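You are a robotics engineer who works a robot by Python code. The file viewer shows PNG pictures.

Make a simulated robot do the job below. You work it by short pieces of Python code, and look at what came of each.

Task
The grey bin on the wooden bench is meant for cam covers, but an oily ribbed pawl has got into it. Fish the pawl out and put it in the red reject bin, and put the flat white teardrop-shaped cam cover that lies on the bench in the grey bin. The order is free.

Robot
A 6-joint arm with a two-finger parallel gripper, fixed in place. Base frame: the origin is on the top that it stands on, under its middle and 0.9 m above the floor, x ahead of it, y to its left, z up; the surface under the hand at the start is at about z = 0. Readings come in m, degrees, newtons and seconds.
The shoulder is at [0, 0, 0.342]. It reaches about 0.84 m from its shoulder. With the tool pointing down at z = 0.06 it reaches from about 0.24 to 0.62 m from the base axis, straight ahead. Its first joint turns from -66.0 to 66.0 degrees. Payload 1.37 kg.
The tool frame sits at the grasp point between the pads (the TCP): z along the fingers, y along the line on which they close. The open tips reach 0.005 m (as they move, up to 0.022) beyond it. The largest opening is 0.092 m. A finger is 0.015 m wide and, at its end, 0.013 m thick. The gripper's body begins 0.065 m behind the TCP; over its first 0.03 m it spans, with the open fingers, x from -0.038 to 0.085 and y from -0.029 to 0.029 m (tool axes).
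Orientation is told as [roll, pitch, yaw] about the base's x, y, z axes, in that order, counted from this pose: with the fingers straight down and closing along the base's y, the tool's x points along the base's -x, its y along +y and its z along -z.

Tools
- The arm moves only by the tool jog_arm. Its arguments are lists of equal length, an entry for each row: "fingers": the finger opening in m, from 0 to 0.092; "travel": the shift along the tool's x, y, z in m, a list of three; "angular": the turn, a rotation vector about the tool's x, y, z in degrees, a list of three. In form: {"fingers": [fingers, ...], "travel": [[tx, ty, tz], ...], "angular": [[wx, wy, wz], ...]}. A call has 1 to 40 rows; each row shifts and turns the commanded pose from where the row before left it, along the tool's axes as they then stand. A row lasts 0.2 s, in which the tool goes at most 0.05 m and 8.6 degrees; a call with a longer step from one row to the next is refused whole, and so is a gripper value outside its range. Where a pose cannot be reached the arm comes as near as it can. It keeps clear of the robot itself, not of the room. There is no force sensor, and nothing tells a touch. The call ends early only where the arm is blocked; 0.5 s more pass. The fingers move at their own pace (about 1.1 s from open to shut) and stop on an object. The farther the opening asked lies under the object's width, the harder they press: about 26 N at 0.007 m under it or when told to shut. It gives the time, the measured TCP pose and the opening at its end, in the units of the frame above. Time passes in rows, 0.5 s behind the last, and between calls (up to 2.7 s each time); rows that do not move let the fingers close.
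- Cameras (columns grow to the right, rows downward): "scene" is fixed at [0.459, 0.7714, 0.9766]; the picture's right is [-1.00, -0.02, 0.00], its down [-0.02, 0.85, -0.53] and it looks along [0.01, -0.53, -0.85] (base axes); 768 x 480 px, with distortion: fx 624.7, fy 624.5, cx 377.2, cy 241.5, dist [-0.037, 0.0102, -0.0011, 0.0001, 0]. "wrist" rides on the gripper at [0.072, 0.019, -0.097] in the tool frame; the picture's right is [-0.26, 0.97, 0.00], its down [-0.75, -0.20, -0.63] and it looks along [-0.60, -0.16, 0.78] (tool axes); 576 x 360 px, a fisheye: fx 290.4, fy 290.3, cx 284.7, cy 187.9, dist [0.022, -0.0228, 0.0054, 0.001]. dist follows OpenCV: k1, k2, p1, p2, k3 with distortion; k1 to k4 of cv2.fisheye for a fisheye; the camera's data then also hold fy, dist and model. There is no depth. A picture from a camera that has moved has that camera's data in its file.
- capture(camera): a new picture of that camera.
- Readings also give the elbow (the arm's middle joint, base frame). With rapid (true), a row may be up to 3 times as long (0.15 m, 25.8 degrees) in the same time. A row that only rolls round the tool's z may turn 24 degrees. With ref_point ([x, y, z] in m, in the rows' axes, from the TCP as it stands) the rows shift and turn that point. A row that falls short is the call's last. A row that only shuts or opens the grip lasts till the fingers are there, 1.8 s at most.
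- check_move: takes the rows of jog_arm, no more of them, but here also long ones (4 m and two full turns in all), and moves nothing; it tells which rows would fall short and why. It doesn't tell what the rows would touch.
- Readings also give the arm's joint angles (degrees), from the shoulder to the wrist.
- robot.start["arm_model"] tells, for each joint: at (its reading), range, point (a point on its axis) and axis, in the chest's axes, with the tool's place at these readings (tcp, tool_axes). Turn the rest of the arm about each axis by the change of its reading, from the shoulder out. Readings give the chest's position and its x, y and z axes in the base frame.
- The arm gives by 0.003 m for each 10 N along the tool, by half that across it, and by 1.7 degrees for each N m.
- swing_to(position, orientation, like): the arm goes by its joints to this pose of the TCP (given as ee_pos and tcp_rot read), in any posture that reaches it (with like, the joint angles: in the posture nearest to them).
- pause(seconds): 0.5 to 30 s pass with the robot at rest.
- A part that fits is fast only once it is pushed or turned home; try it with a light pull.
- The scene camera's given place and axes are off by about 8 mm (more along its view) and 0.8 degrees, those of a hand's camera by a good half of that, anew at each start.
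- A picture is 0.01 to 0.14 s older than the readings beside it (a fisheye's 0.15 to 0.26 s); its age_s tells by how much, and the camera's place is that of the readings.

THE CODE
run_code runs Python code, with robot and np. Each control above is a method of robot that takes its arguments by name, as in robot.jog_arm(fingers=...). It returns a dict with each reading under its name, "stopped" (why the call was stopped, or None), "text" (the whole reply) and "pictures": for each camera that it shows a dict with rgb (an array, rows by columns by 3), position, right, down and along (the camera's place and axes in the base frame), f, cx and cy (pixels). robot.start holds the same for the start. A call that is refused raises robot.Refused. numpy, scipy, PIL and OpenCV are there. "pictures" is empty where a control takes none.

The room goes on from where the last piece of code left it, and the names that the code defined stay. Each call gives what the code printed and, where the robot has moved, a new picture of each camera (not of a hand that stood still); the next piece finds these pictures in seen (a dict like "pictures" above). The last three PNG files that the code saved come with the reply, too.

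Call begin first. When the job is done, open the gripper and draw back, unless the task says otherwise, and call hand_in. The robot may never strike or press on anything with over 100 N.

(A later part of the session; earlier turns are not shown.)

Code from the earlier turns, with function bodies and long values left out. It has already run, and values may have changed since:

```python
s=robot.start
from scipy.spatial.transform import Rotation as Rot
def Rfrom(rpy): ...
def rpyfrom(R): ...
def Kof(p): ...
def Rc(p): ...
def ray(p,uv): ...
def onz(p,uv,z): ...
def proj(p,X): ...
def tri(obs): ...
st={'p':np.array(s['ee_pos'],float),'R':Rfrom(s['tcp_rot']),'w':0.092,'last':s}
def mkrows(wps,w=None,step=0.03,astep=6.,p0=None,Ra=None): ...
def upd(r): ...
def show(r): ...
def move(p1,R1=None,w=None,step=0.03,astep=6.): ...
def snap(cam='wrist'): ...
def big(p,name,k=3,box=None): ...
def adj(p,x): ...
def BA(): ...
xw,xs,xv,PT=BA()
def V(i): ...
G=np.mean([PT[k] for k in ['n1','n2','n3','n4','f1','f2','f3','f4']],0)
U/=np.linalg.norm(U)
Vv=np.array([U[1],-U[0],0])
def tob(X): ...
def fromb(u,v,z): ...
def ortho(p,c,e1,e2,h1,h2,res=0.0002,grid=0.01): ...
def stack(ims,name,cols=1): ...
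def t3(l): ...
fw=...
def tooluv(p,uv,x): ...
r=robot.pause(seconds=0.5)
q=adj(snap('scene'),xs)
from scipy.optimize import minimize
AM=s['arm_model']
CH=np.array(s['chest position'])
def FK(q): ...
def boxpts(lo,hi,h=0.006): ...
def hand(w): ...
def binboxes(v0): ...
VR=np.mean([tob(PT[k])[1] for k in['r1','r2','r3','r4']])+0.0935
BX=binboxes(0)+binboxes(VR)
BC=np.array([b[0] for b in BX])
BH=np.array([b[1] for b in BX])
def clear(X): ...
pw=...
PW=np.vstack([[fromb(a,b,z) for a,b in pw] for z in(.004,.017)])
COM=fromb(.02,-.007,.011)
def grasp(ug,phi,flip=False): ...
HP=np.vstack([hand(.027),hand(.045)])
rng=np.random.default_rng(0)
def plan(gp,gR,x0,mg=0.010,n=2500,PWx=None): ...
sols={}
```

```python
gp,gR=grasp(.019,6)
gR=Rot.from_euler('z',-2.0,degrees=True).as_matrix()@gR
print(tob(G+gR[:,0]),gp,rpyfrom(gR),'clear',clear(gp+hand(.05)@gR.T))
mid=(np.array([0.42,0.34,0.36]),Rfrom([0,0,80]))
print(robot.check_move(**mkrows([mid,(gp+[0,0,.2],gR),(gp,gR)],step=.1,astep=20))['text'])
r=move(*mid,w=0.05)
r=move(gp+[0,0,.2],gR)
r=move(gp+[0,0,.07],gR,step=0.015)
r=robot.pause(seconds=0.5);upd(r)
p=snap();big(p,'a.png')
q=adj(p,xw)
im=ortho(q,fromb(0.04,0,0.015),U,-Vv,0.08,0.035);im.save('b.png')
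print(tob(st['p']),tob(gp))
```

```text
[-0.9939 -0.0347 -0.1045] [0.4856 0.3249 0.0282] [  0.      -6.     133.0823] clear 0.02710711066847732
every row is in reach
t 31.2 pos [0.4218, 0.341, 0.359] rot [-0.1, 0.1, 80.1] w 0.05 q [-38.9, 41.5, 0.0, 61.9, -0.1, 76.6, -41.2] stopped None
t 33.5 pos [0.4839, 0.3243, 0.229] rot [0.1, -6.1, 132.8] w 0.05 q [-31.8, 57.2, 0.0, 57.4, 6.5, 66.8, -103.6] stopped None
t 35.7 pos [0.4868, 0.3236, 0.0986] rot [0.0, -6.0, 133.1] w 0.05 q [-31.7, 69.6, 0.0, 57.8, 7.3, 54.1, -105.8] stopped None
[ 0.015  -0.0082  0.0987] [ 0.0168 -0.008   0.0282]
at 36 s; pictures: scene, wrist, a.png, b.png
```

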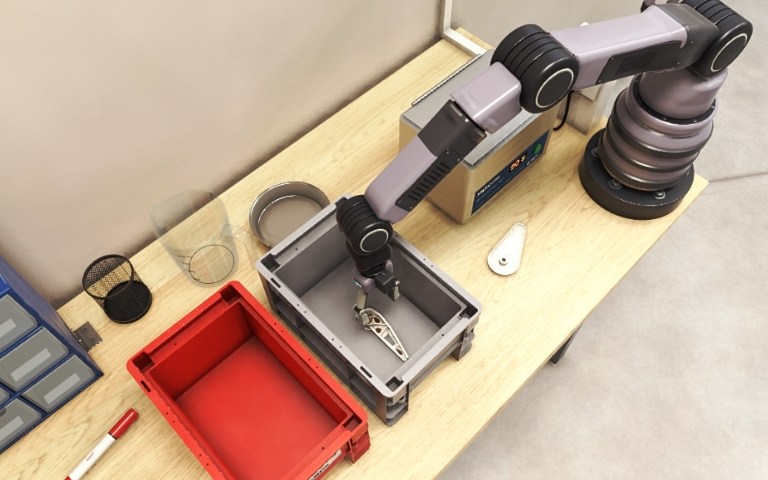

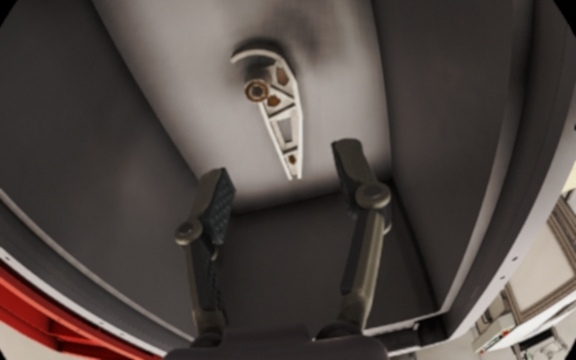

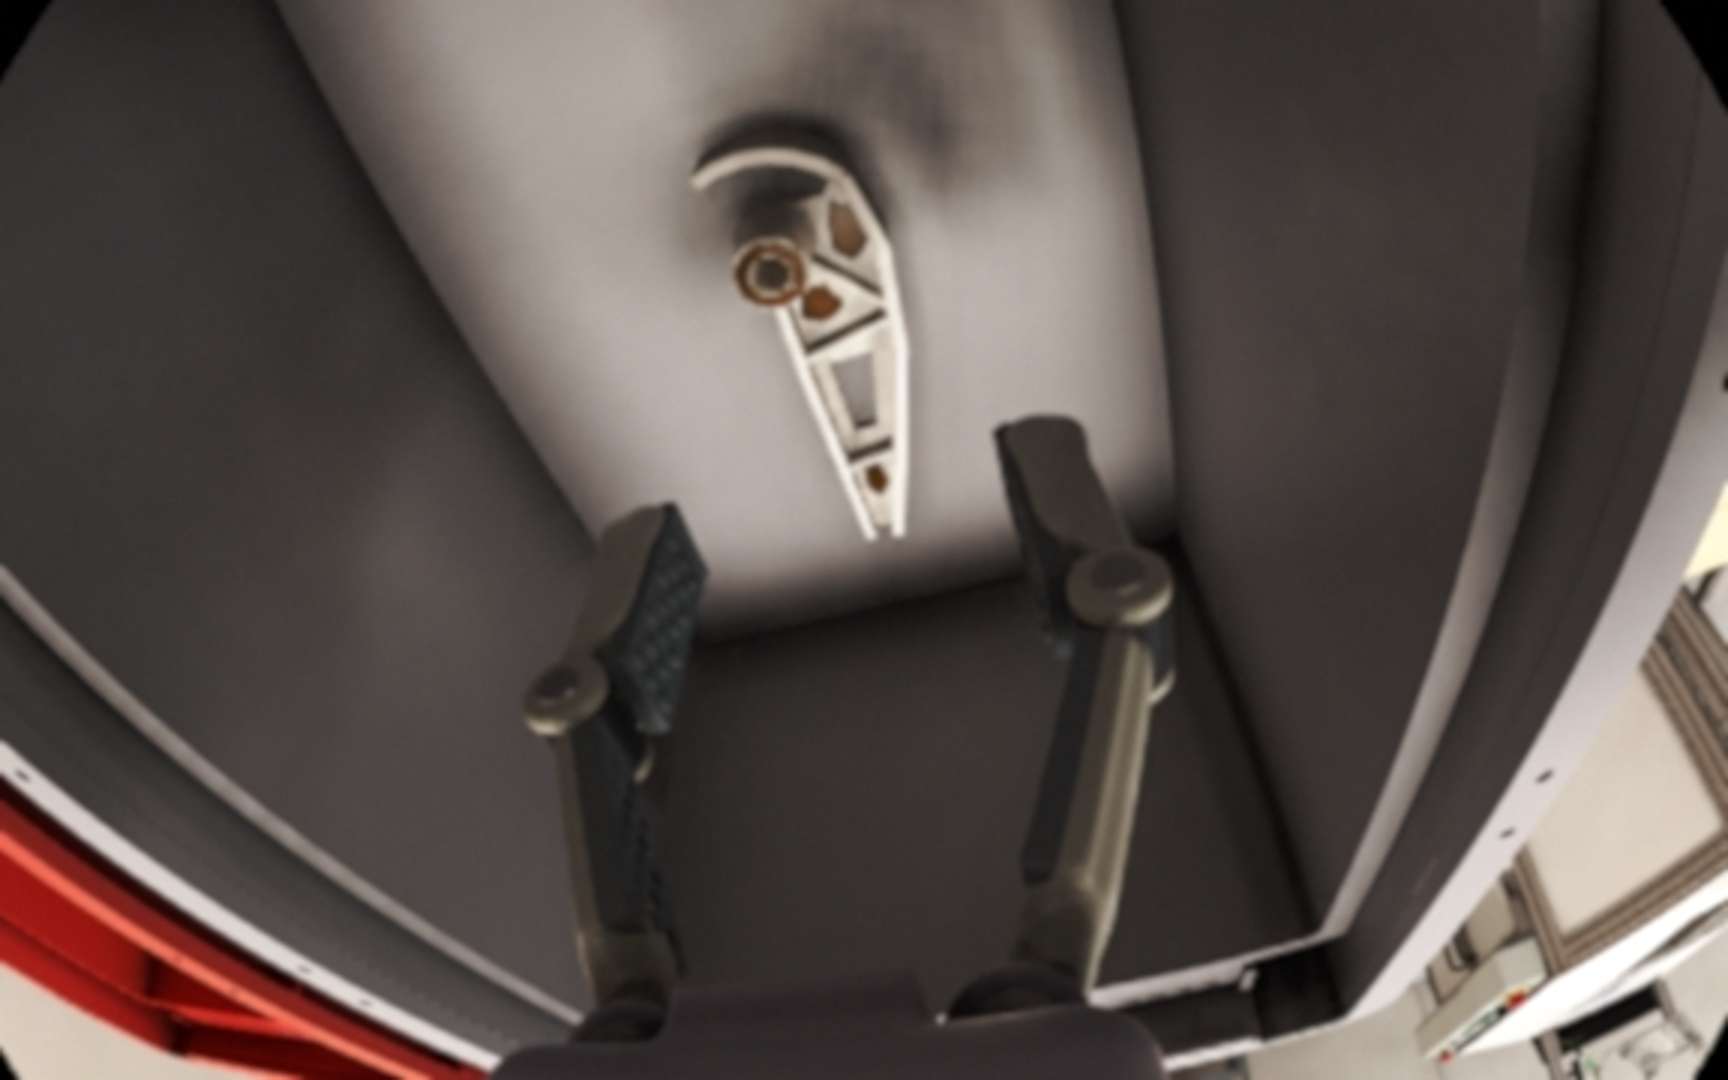

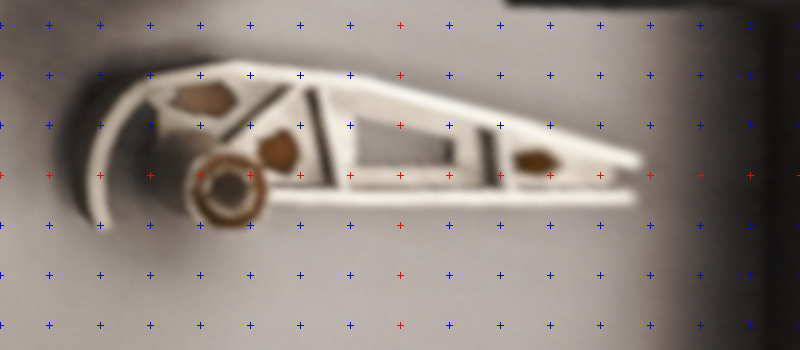

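```python
gp2=gp+0.001*U
r=move(gp2+[0,0,.012],gR,step=0.01)
r=move(gp2,gR,step=0.004)
r=robot.pause(seconds=0.5);upd(r)
p=snap();big(p,'a.png',6,(160,60,420,280))
print(tob(st['p']),tob(gp2))
```

```text
t 37.9 pos [0.485, 0.3269, 0.0392] rot [-0.1, -5.7, 133.1] w 0.05 q [-32.1, 76.7, 0.0, 54.5, 7.4, 49.9, -105.9] stopped None
t 38.8 pos [0.4843, 0.3244, 0.0281] rot [-0.3, -6.4, 133.2] w 0.05 q [-31.8, 78.0, 0.0, 53.7, 8.1, 49.6, -106.8] stopped None
[ 0.0174 -0.0093  0.0281] [ 0.0178 -0.008   0.0282]
at 39 s; pictures: scene, wrist, a.png
```

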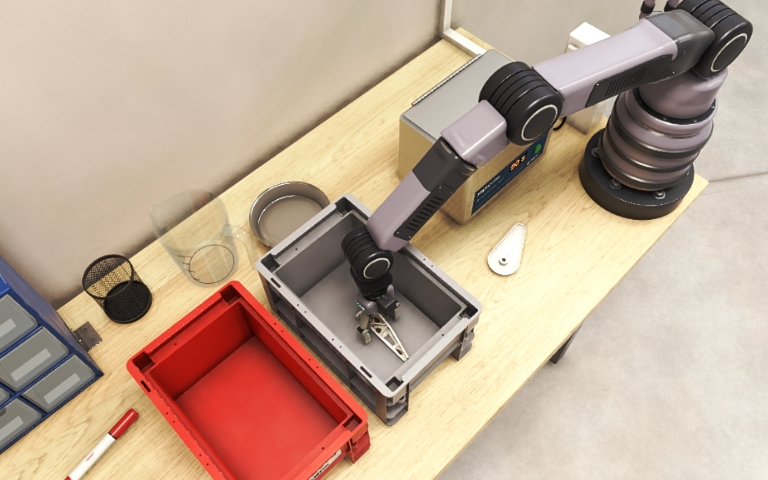

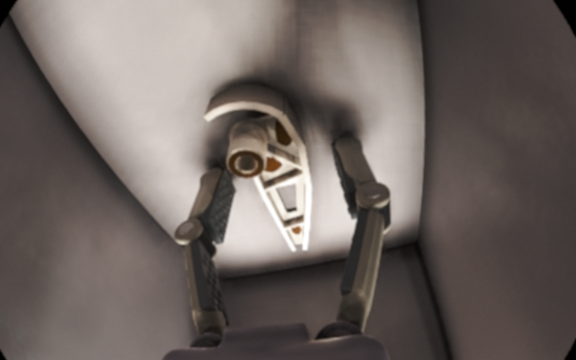

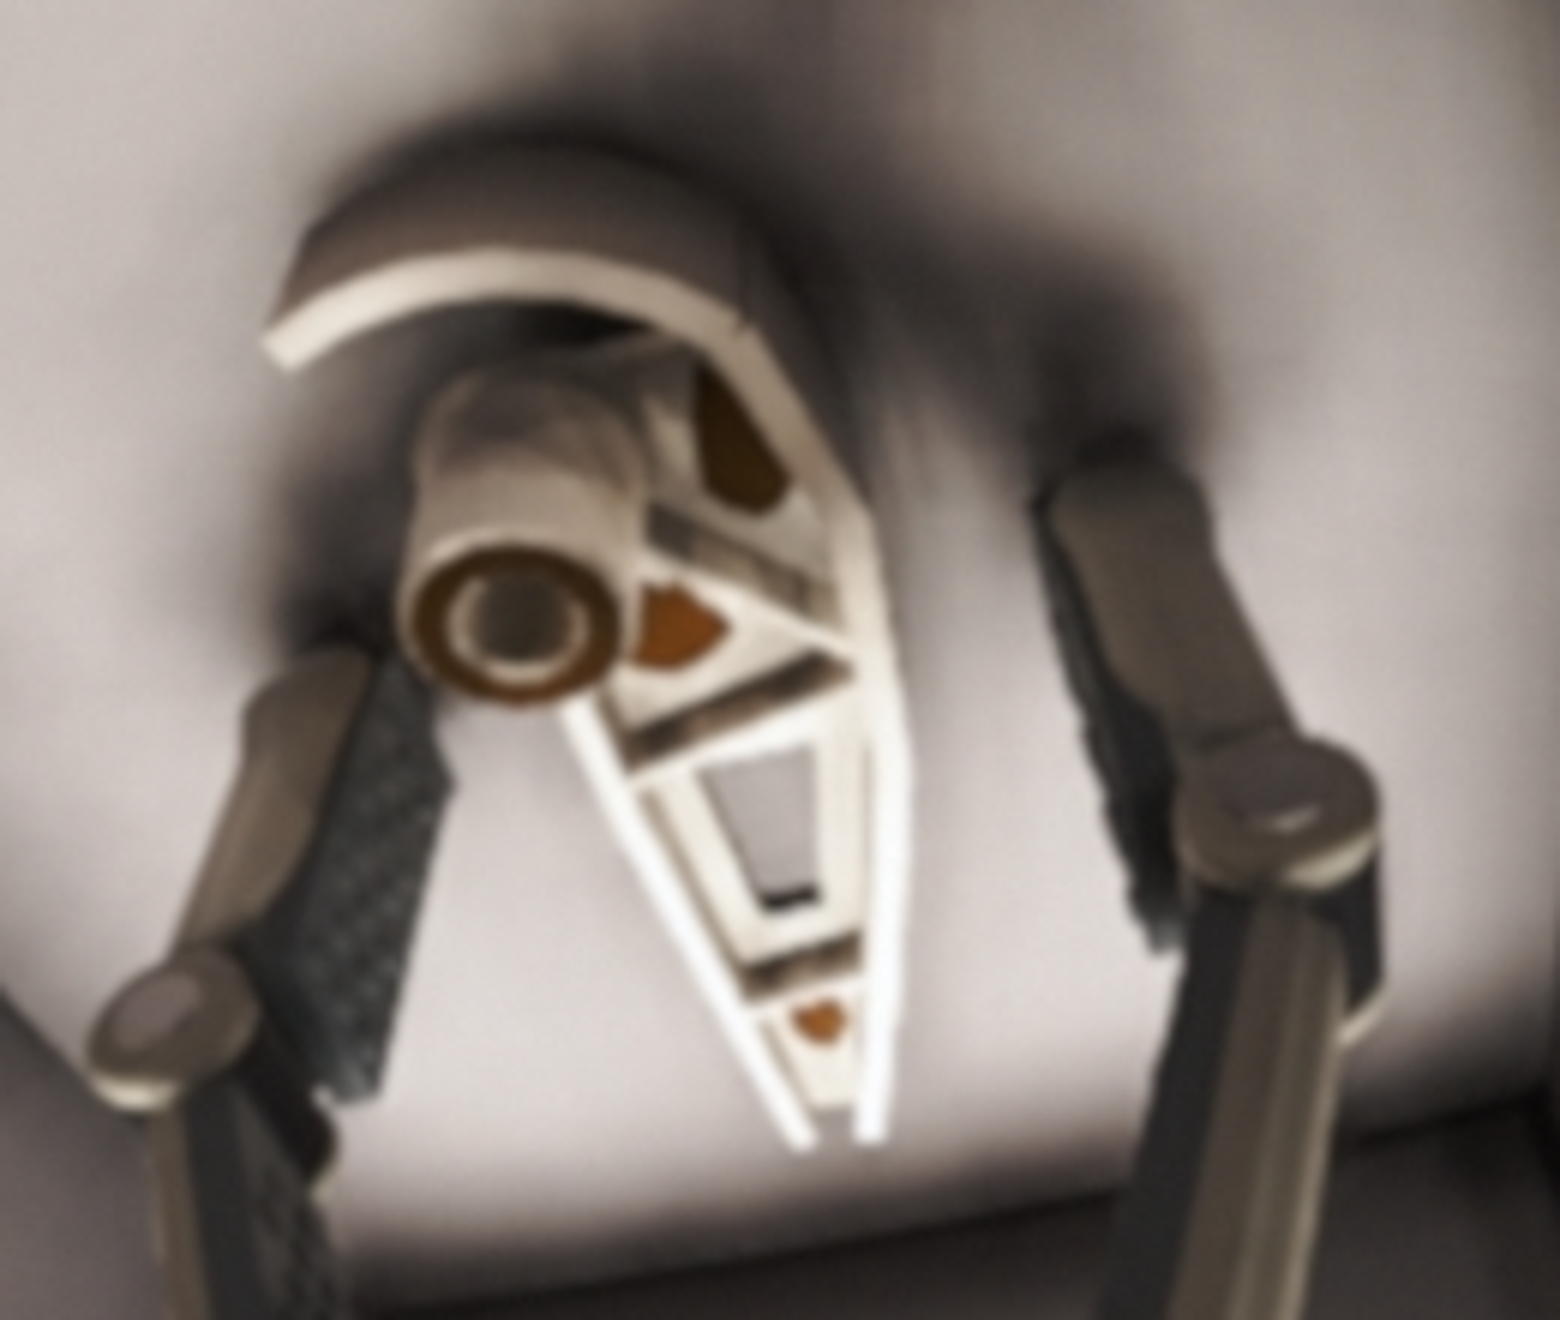

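```python
def jog(d=(0,0,0),w=None,n=1):
    if w is not None: st['w']=w
    t=(st['R'].T@np.array(d,float)/n).tolist()
    r=robot.jog_arm(fingers=[st['w']]*n,travel=[t]*n,angular=[[0,0,0]]*n);upd(r);show(r);return r
r=jog((0,0,-0.0015))
r=jog(w=0.034)
r=jog(w=0.015)
r=robot.pause(seconds=0.5);upd(r);show(r)
pg=snap();big(pg,'a.png',6,(160,60,420,280));gpa,gRa=st['p'].copy(),st['R'].copy()
r=jog((0,0,0.02),n=4)
r=robot.pause(seconds=1.0);upd(r);show(r)
p=snap();big(p,'b.png',6,(160,60,420,280))
```

```text
t 39.9 pos [0.4856, 0.3249, 0.0265] rot [-0.3, -6.3, 133.2] w 0.05 q [-31.8, 78.2, 0.0, 53.6, 8.1, 49.5, -106.8] stopped None
t 40.7 pos [0.4856, 0.3249, 0.0264] rot [-0.3, -6.3, 133.2] w 0.0342 q [-31.8, 78.2, 0.0, 53.6, 8.1, 49.5, -106.8] stopped None
t 41.5 pos [0.4856, 0.3249, 0.0265] rot [-0.3, -6.3, 133.2] w 0.0271 q [-31.8, 78.2, 0.0, 53.6, 8.1, 49.5, -106.8] stopped None
t 42.0 pos [0.4856, 0.3249, 0.0265] rot [-0.3, -6.3, 133.2] w 0.0271 q [-31.8, 78.2, 0.0, 53.6, 8.1, 49.5, -106.8] stopped None
t 43.2 pos [0.4863, 0.3256, 0.0466] rot [-0.3, -6.3, 133.2] w 0.0271 q [-31.8, 75.6, 0.0, 55.4, 8.0, 50.4, -106.6] stopped None
t 44.2 pos [0.4864, 0.3257, 0.0466] rot [-0.3, -6.3, 133.2] w 0.0271 q [-31.8, 75.6, 0.0, 55.3, 8.0, 50.4, -106.6] stopped None
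at 44 s; pictures: scene, wrist, a.png, b.png
```

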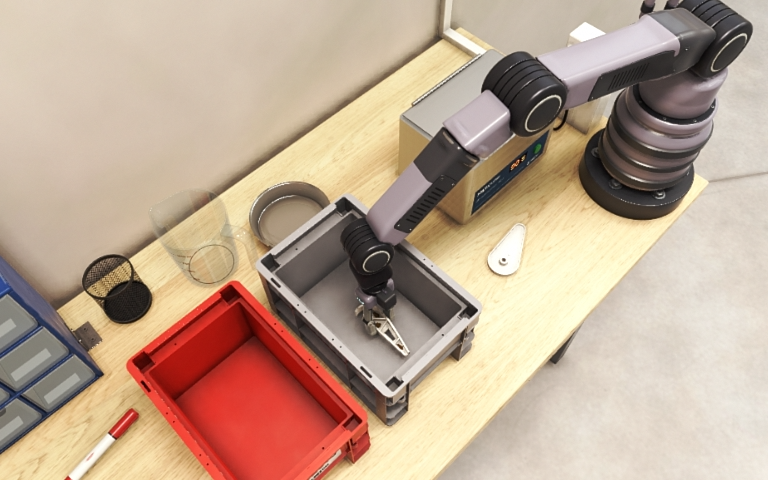

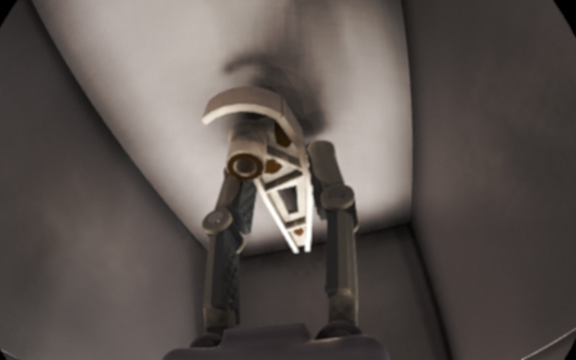

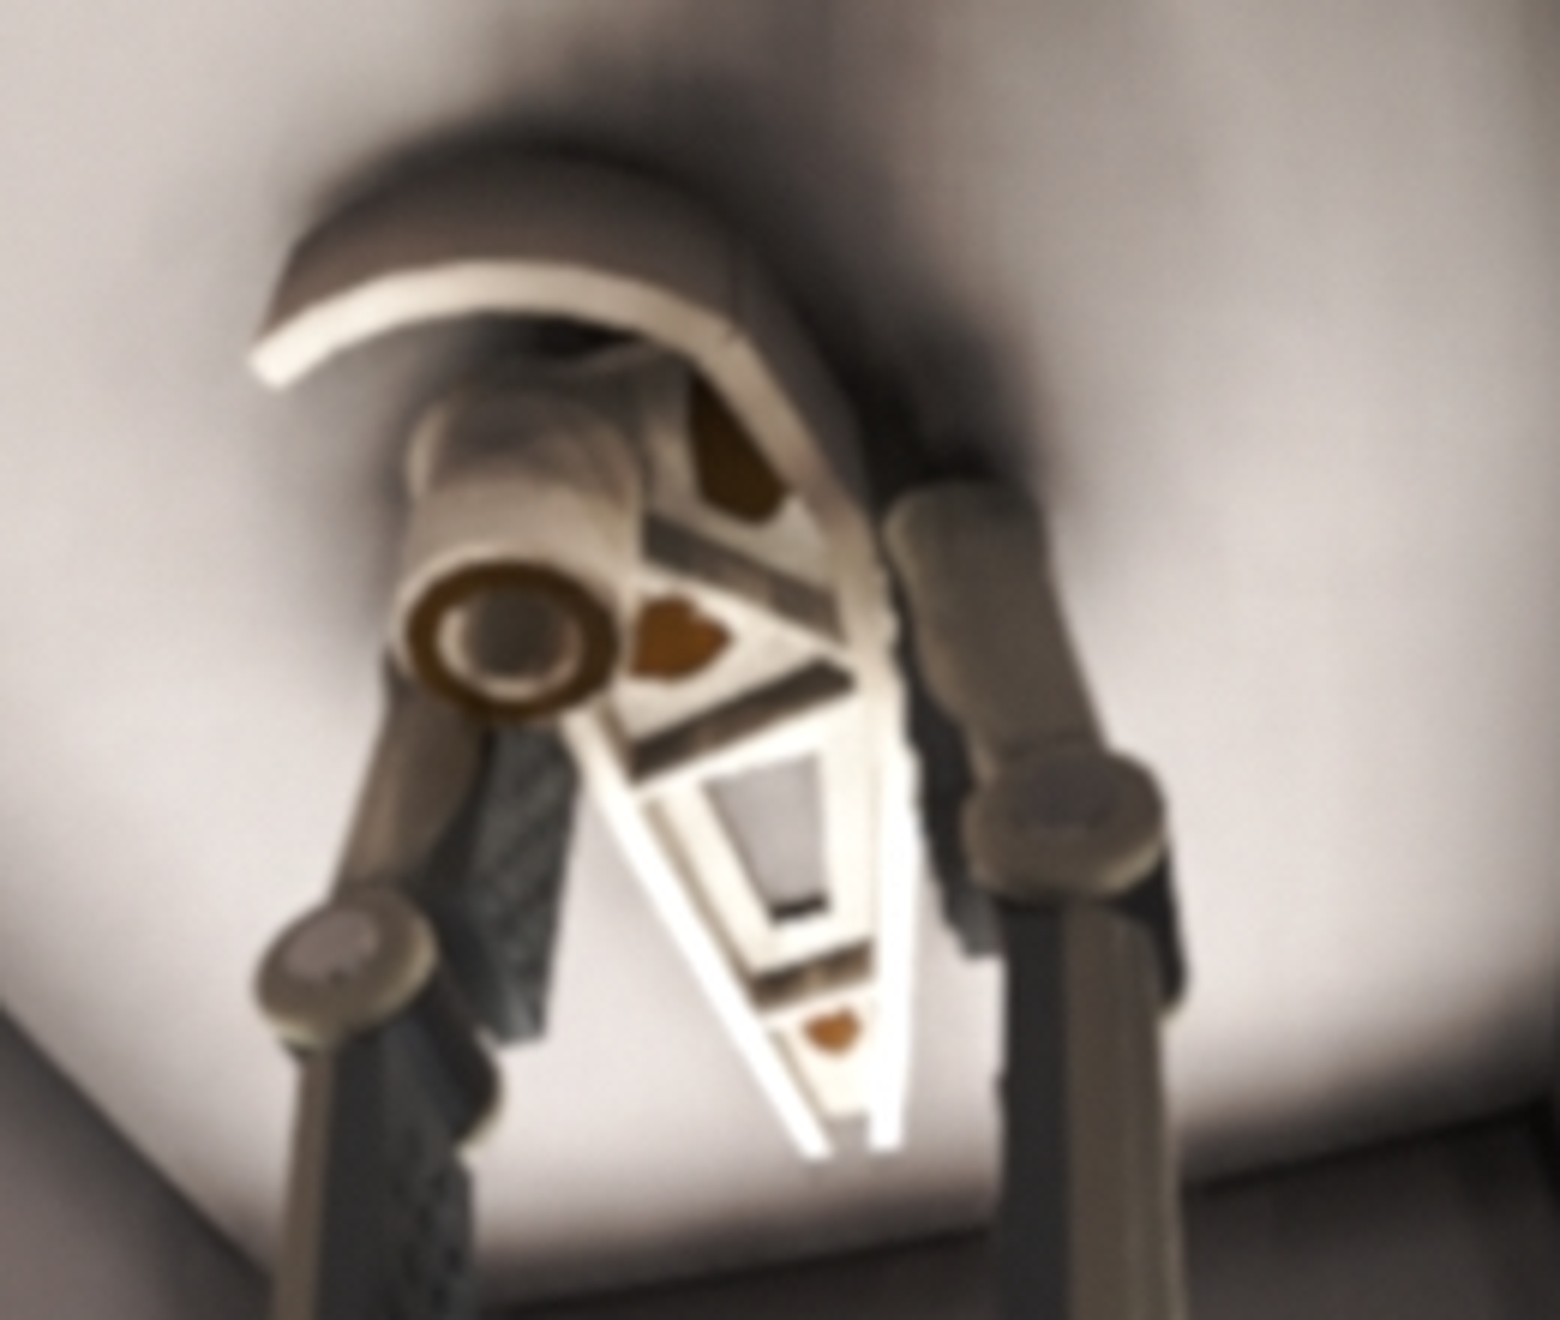

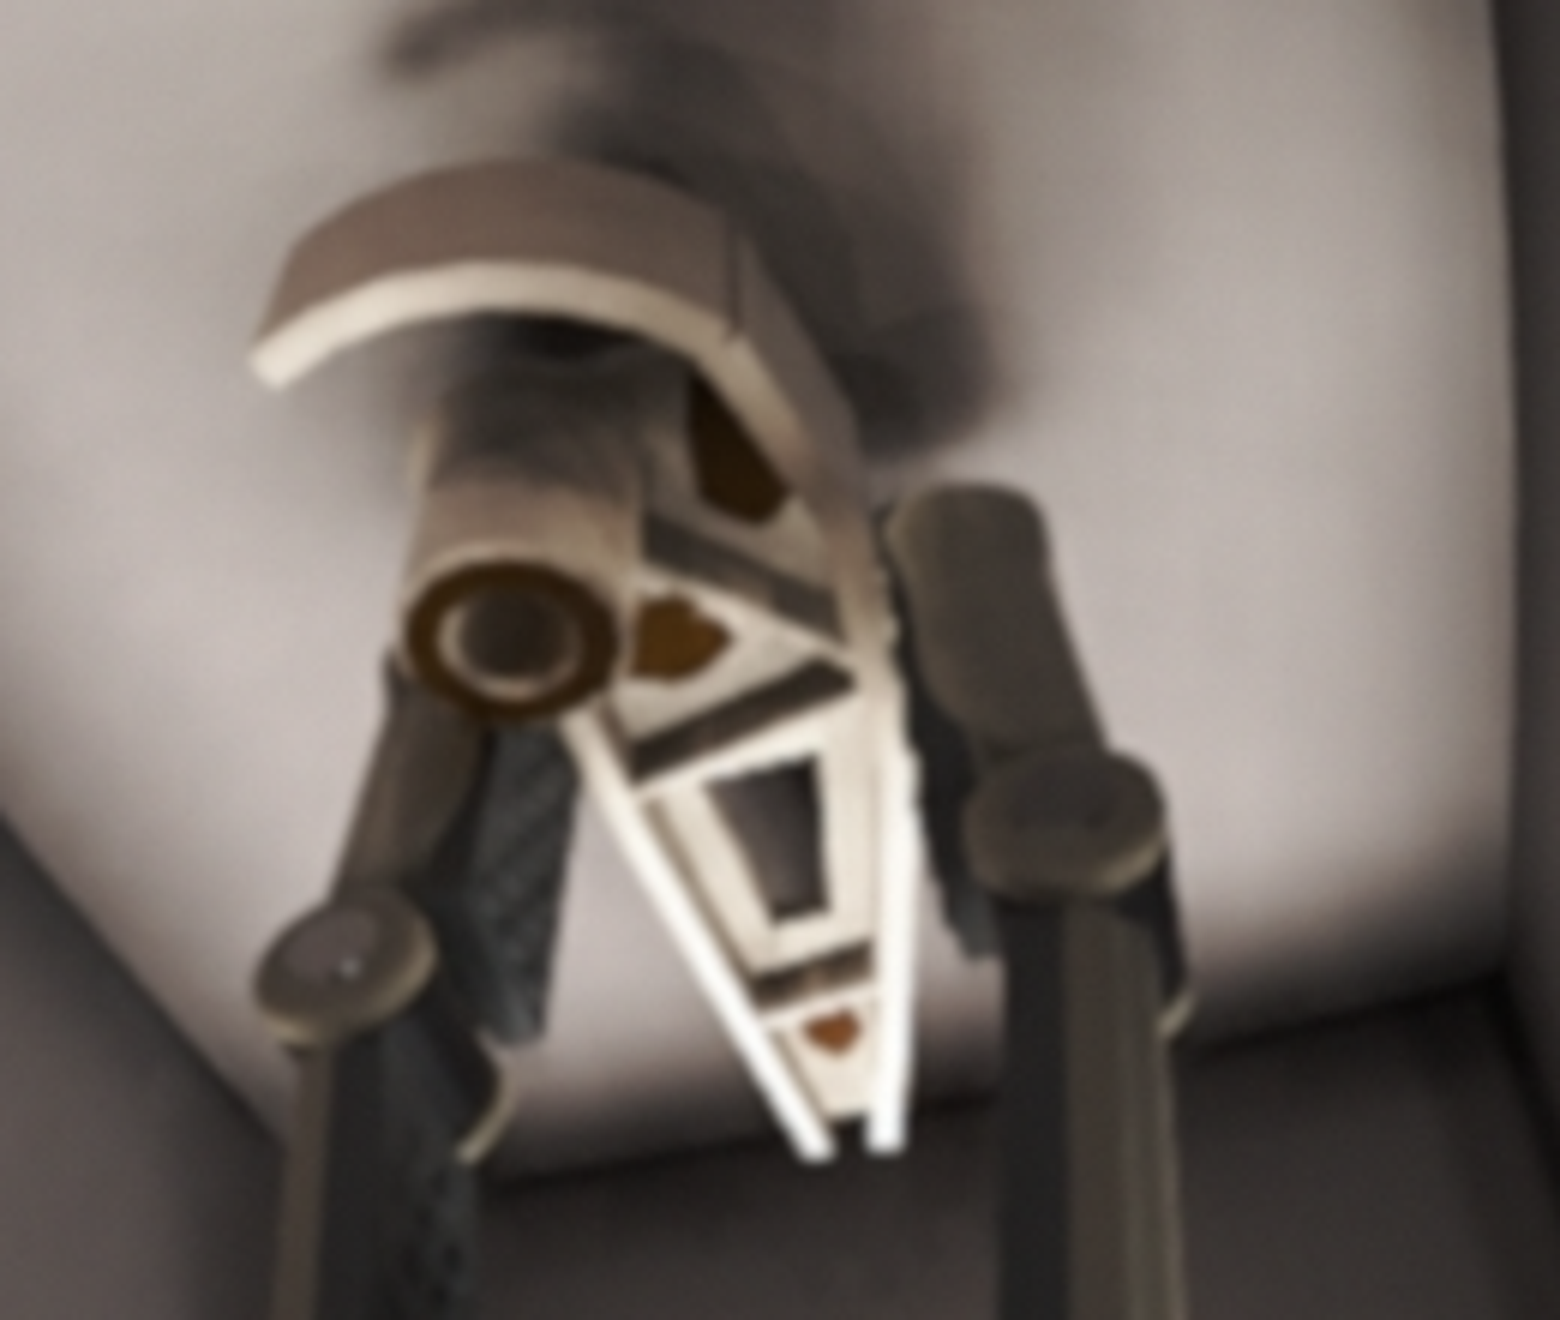

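```python
r=move([gpa[0],gpa[1],0.25],gR,step=0.015)
r=robot.pause(seconds=0.5);upd(r)
xr,pr,Rr=plan(gpa,gRa,[-42,87,22,-20,25,-156],n=1500)
loc=(PW-gpa)@gRa
qf=np.array([xr[0],xr[1],0,xr[2],xr[3],xr[4],xr[5]])
qa=qf.copy();qa[1]-=12;qa[3]+=3
q0=np.array(r['joint angles'])
def jpath(q0,q1,n): return [FK(q0+(q1-q0)*a)[:2] for a in np.linspace(0,1,n+1)[1:]]
P1=jpath(q0,qa,20);P2=jpath(qa,qf,12)
for p_,R_ in P1[::2]+P2: print(tob(p_),round(clear(p_+HP@R_.T),3),round(clear(p_+loc@R_.T),3))
print(robot.check_move(**mkrows(P1+P2))['text'])
```

```text
t 47.3 pos [0.4846, 0.3244, 0.2508] rot [0.0, -5.8, 133.1] w 0.0271 q [-31.9, 55.9, 0.0, 55.5, 6.1, 70.0, -103.4] stopped None
   [ -41.9   87.9   22.2  -20.3   22.4 -156.1] tcp [0.0629 0.1958 0.1298] com [0.0611 0.2067 0.1184] low 0.058 con [0.     0.0052 0.0257] z [ 0.6438  0.3992 -0.6528]
[0.0157 0.0048 0.2467] 0.091 0.09
[0.0123 0.0308 0.2415] 0.08 0.083
[0.0104 0.0566 0.2386] 0.073 0.065
[0.0103 0.082  0.2377] 0.065 0.05
[0.0122 0.1066 0.2388] 0.06 0.041
[0.0162 0.1303 0.2417] 0.062 0.04
[0.0224 0.1527 0.2463] 0.068 0.037
[0.0308 0.1734 0.2525] 0.078 0.04
[0.0415 0.1924 0.2599] 0.097 0.053
[0.0544 0.2092 0.2684] 0.115 0.069
[0.0617 0.2161 0.261 ] 0.103 0.068
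[0.0618 0.2151 0.249 ] 0.092 0.059
[0.0618 0.214  0.237 ] 0.081 0.052
[0.0619 0.2127 0.225 ] 0.071 0.046
[0.062  0.2113 0.213 ] 0.061 0.039
[0.0621 0.2096 0.201 ] 0.053 0.034
[0.0622 0.2078 0.1891] 0.043 0.031
[0.0623 0.2058 0.1772] 0.033 0.029
[0.0624 0.2035 0.1653] 0.026 0.025
[0.0626 0.2012 0.1535] 0.022 0.022
[0.0627 0.1986 0.1416] 0.017 0.019
[0.0629 0.1958 0.1298] 0.01 0.015
every row is in reach
at 48 s; pictures: scene, wrist
```

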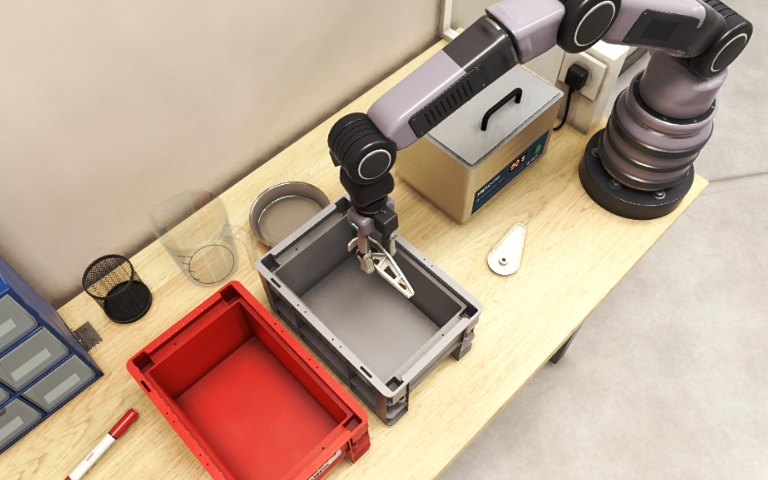

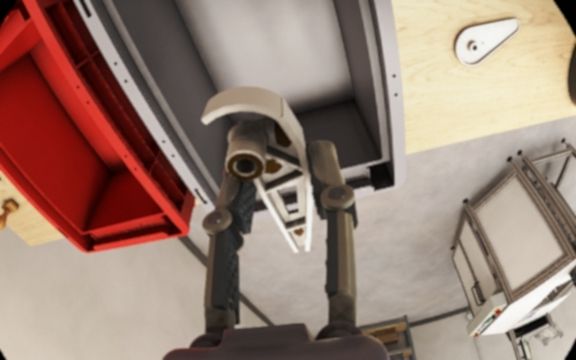

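```python
def path(wps,**k):
    rows=mkrows(wps,**k)
    assert len(rows['fingers'])<=40
    r=robot.jog_arm(**rows);upd(r);show(r)
    if r['stopped']:print(r['text'])
    return r
r=path(P1)
r=robot.pause(seconds=0.5);upd(r);show(r)
print(tob(st['p']),tob(P1[-1][0]),np.round(qa,1))
p=snap();big(p,'a.png')
```

```text
t 52.4 pos [0.613, 0.516, 0.2739] rot [-0.8, 58.2, -148.0] w 0.0271 q [-41.9, 76.5, 0.0, 23.9, -19.8, 23.0, -156.4] stopped None
t 52.9 pos [0.6129, 0.5159, 0.2736] rot [-0.8, 58.1, -148.2] w 0.0271 q [-41.9, 76.5, 0.0, 23.9, -19.8, 23.1, -156.3] stopped None
[0.0615 0.2171 0.2736] [0.0617 0.2168 0.273 ] [ -41.9   75.9    0.    25.2  -20.3   22.4 -156.1]
at 53 s; pictures: scene, wrist, a.png
```

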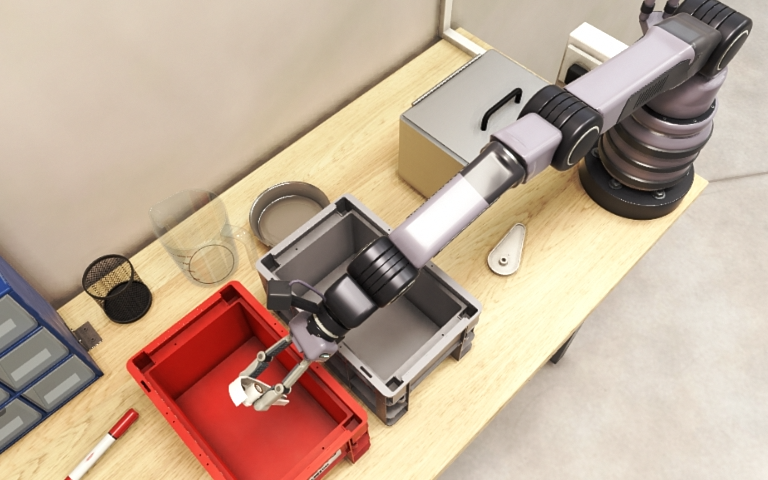

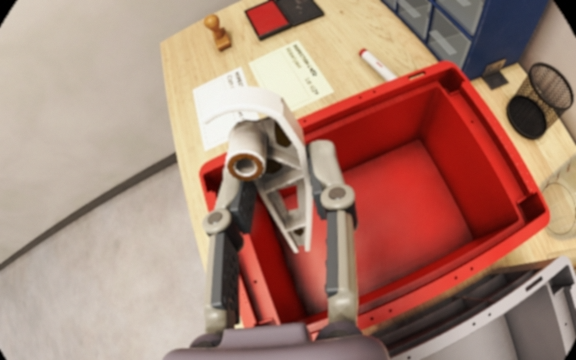

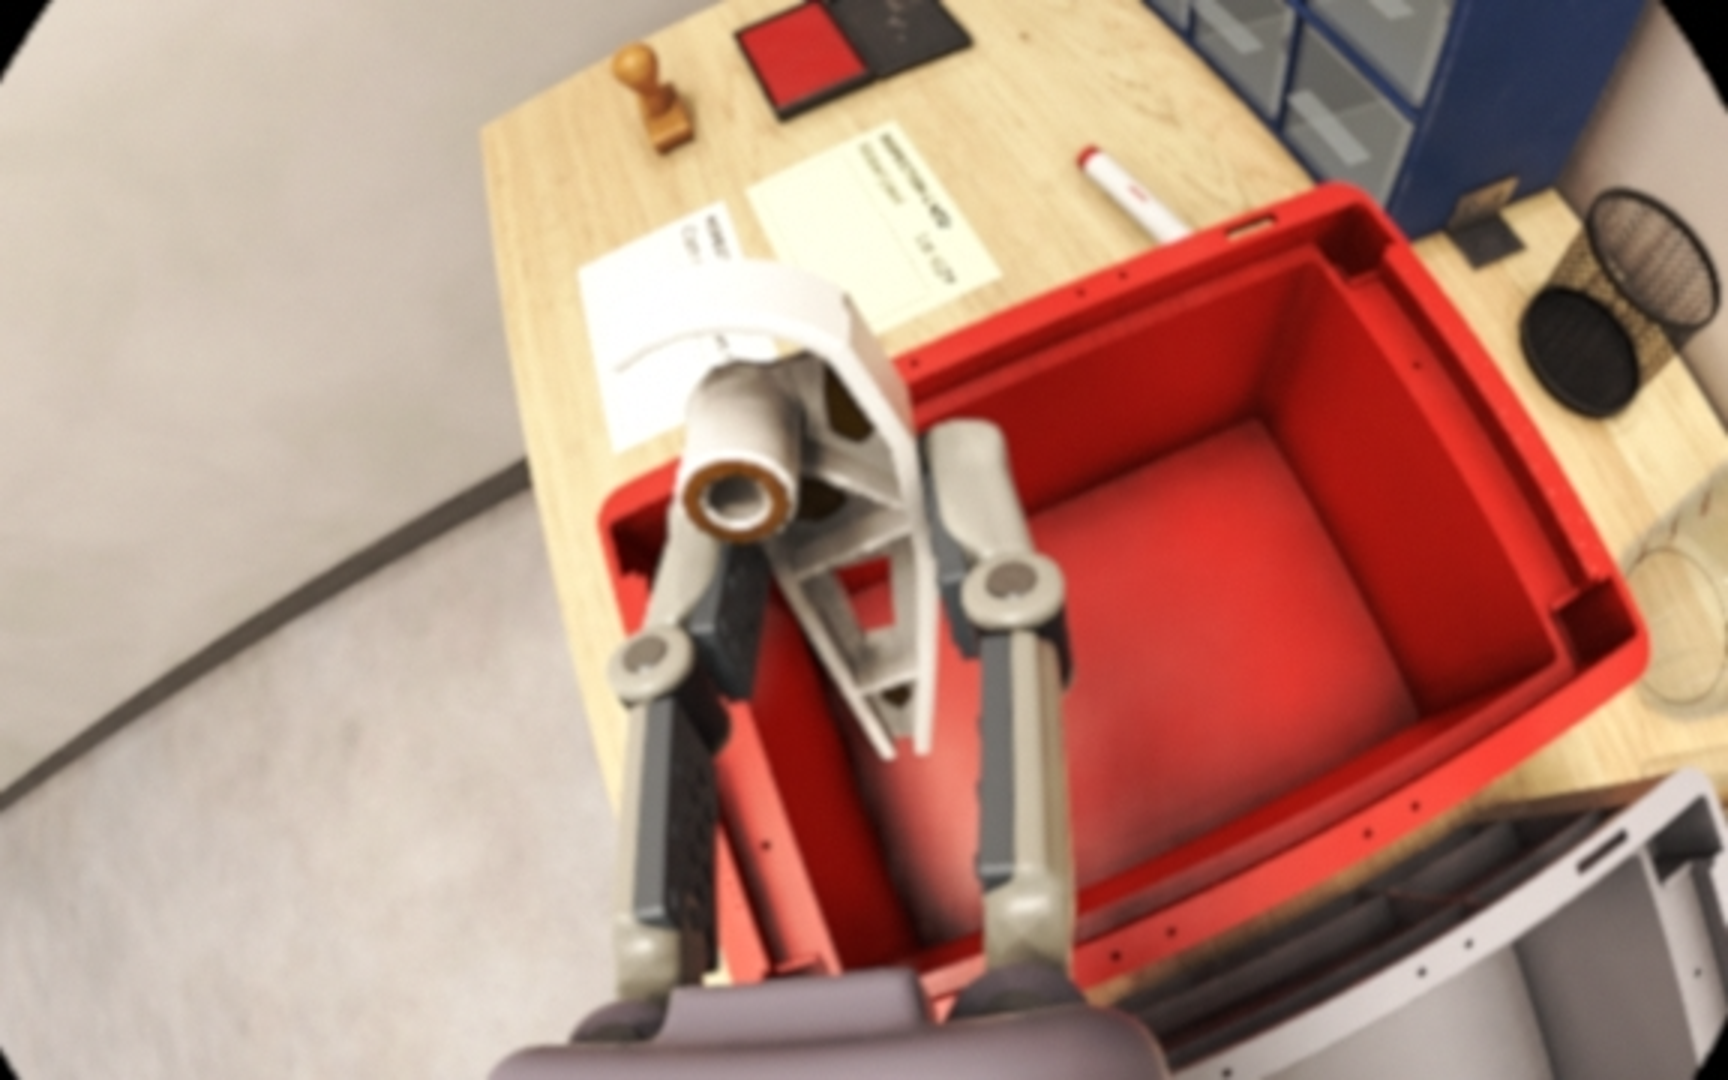

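```python
r=path(P2[:9])
print(tob(st['p']),clear(st['p']+HP@st['R'].T),clear(st['p']+loc@st['R'].T))
if not r['stopped']:
    r=path(P2[9:],step=0.005)
r=robot.pause(seconds=0.5);upd(r);show(r)
print(tob(st['p']),clear(st['p']+HP@st['R'].T),clear(st['p']+loc@st['R'].T),(st['p']+loc@st['R'].T)[:,2].min())
p=snap();big(p,'a.png')
big(snap('scene'),'b.png',5,(120,250,400,480))
```

```text
t 55.1 pos [0.603, 0.5064, 0.1641] rot [1.8, 51.3, -145.5] w 0.0271 q [-41.9, 85.6, 0.0, 21.4, -19.4, 23.3, -157.5] stopped None
[0.0618 0.2034 0.1641] 0.025903110209189763 0.0250695645930906
t 57.2 pos [0.5969, 0.5028, 0.1301] rot [1.8, 49.4, -146.0] w 0.0271 q [-42.0, 88.4, 0.0, 21.2, -20.7, 22.8, -155.5] stopped None
t 57.7 pos [0.597, 0.5028, 0.1304] rot [1.8, 49.4, -146.0] w 0.0271 q [-42.0, 88.4, 0.0, 21.2, -20.8, 22.8, -155.5] stopped None
[0.0635 0.1966 0.1304] 0.010439497961085497 0.01622690637369526 0.05832946279852552
at 58 s; pictures: scene, wrist, a.png, b.png
```

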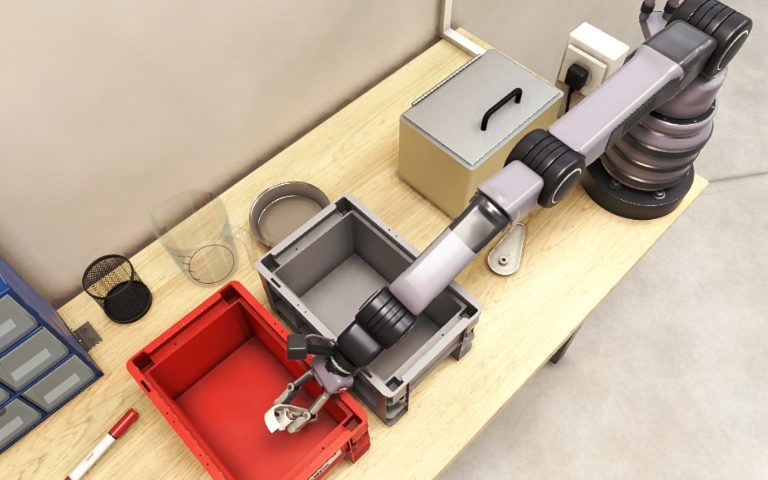

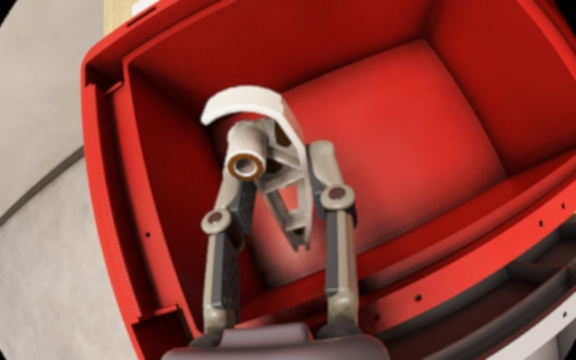

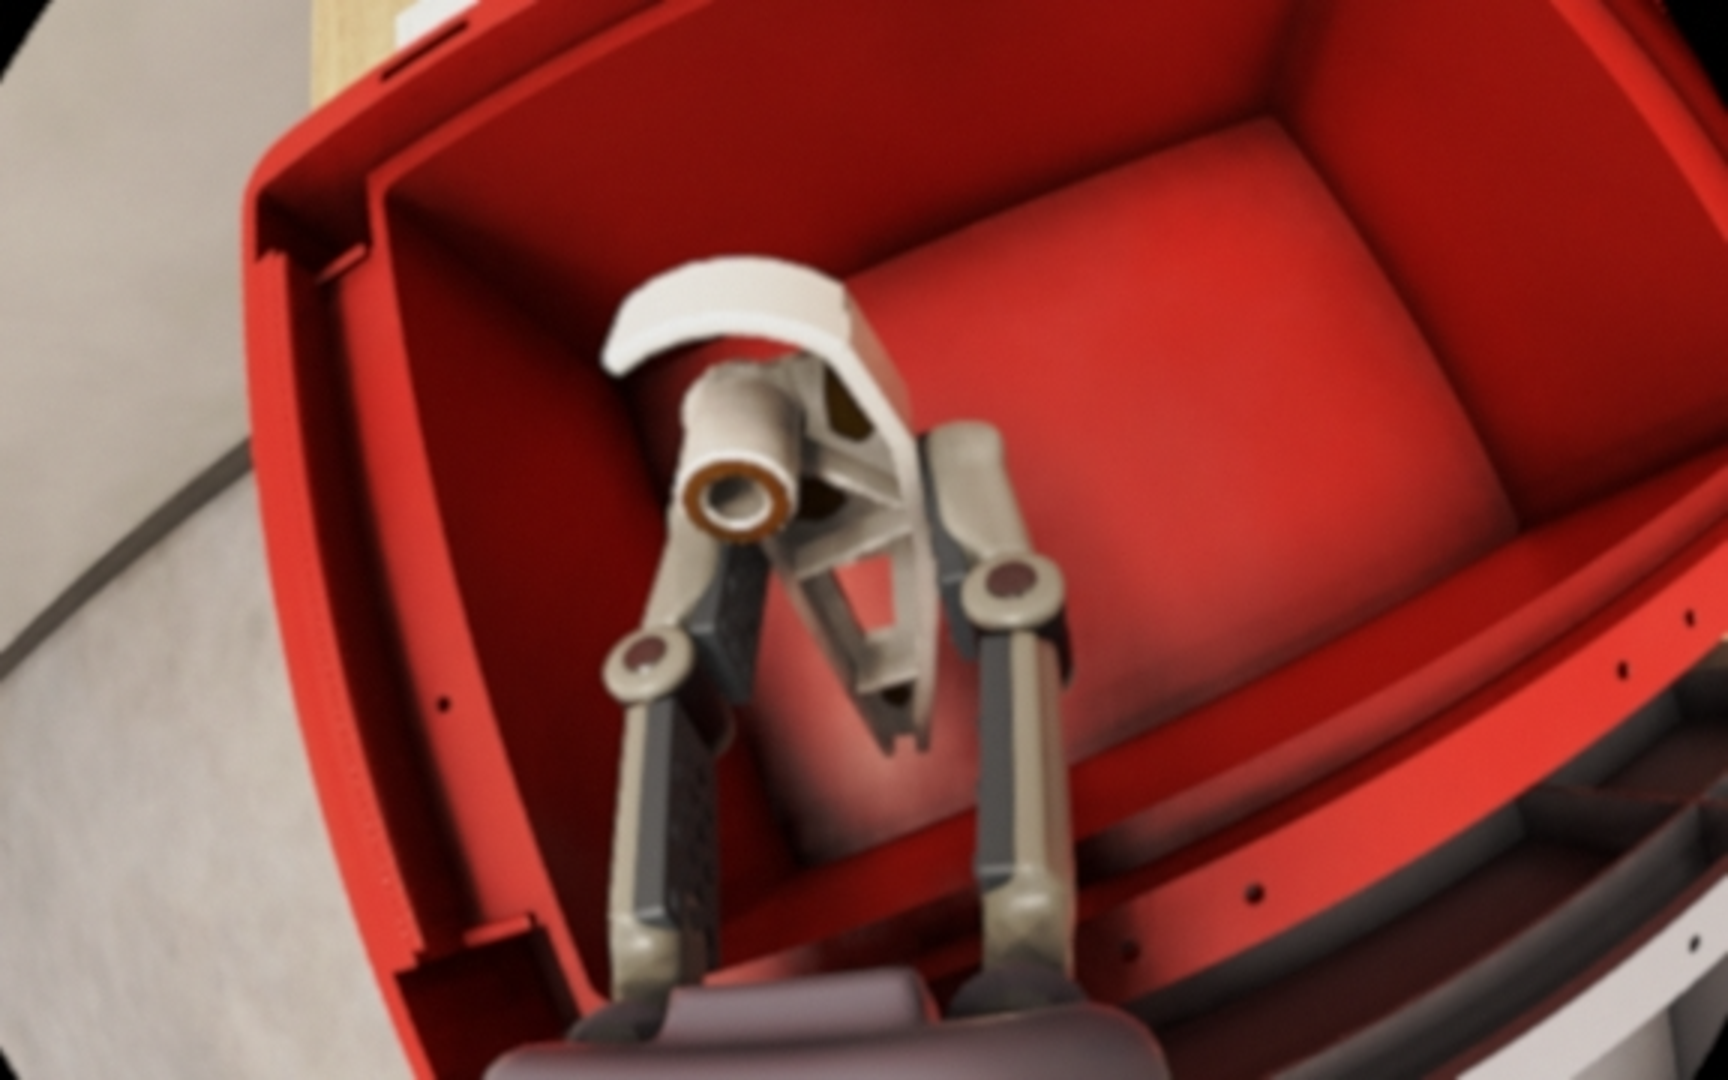

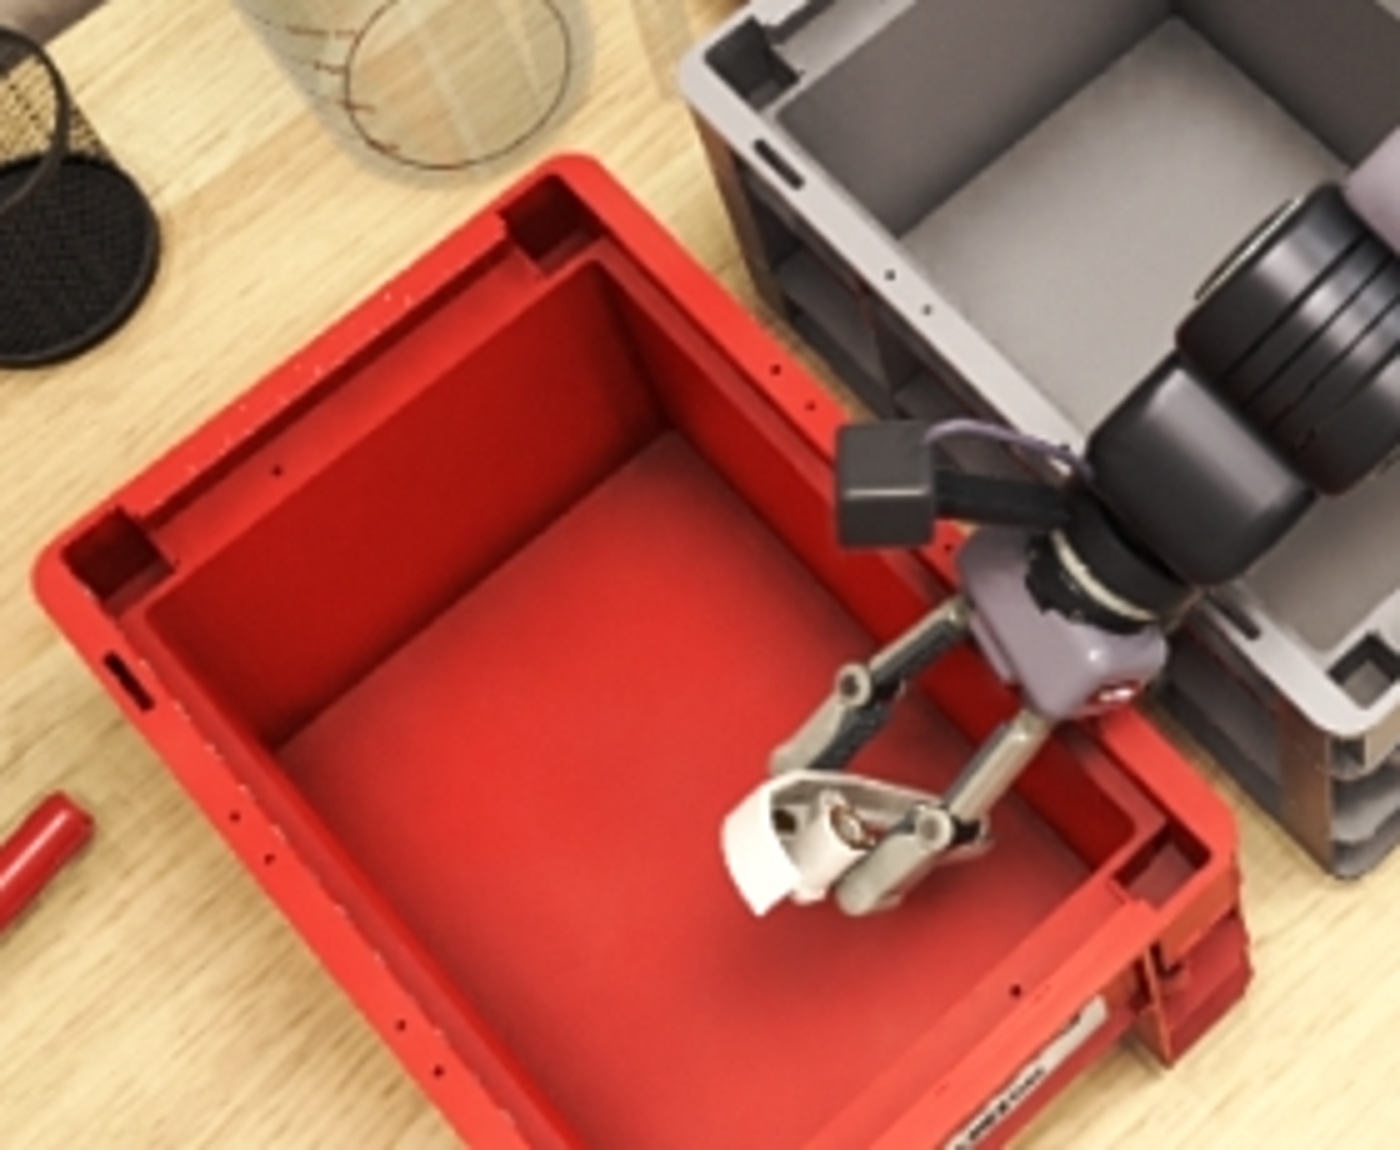

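```python
print(clear(st['p']+hand(.055)@st['R'].T))
r=jog(w=0.052)
r=robot.pause(seconds=1.0);upd(r);show(r)
p=snap();big(p,'a.png')
```

```text
0.010069945800746497
t 58.5 pos [0.597, 0.5029, 0.1304] rot [1.8, 49.4, -146.0] w 0.0519 q [-42.0, 88.4, 0.0, 21.2, -20.8, 22.8, -155.5] stopped None
t 59.5 pos [0.597, 0.5028, 0.1304] rot [1.8, 49.4, -146.0] w 0.0519 q [-42.0, 88.4, 0.0, 21.2, -20.8, 22.8, -155.5] stopped None
at 60 s; pictures: scene, wrist, a.png
```

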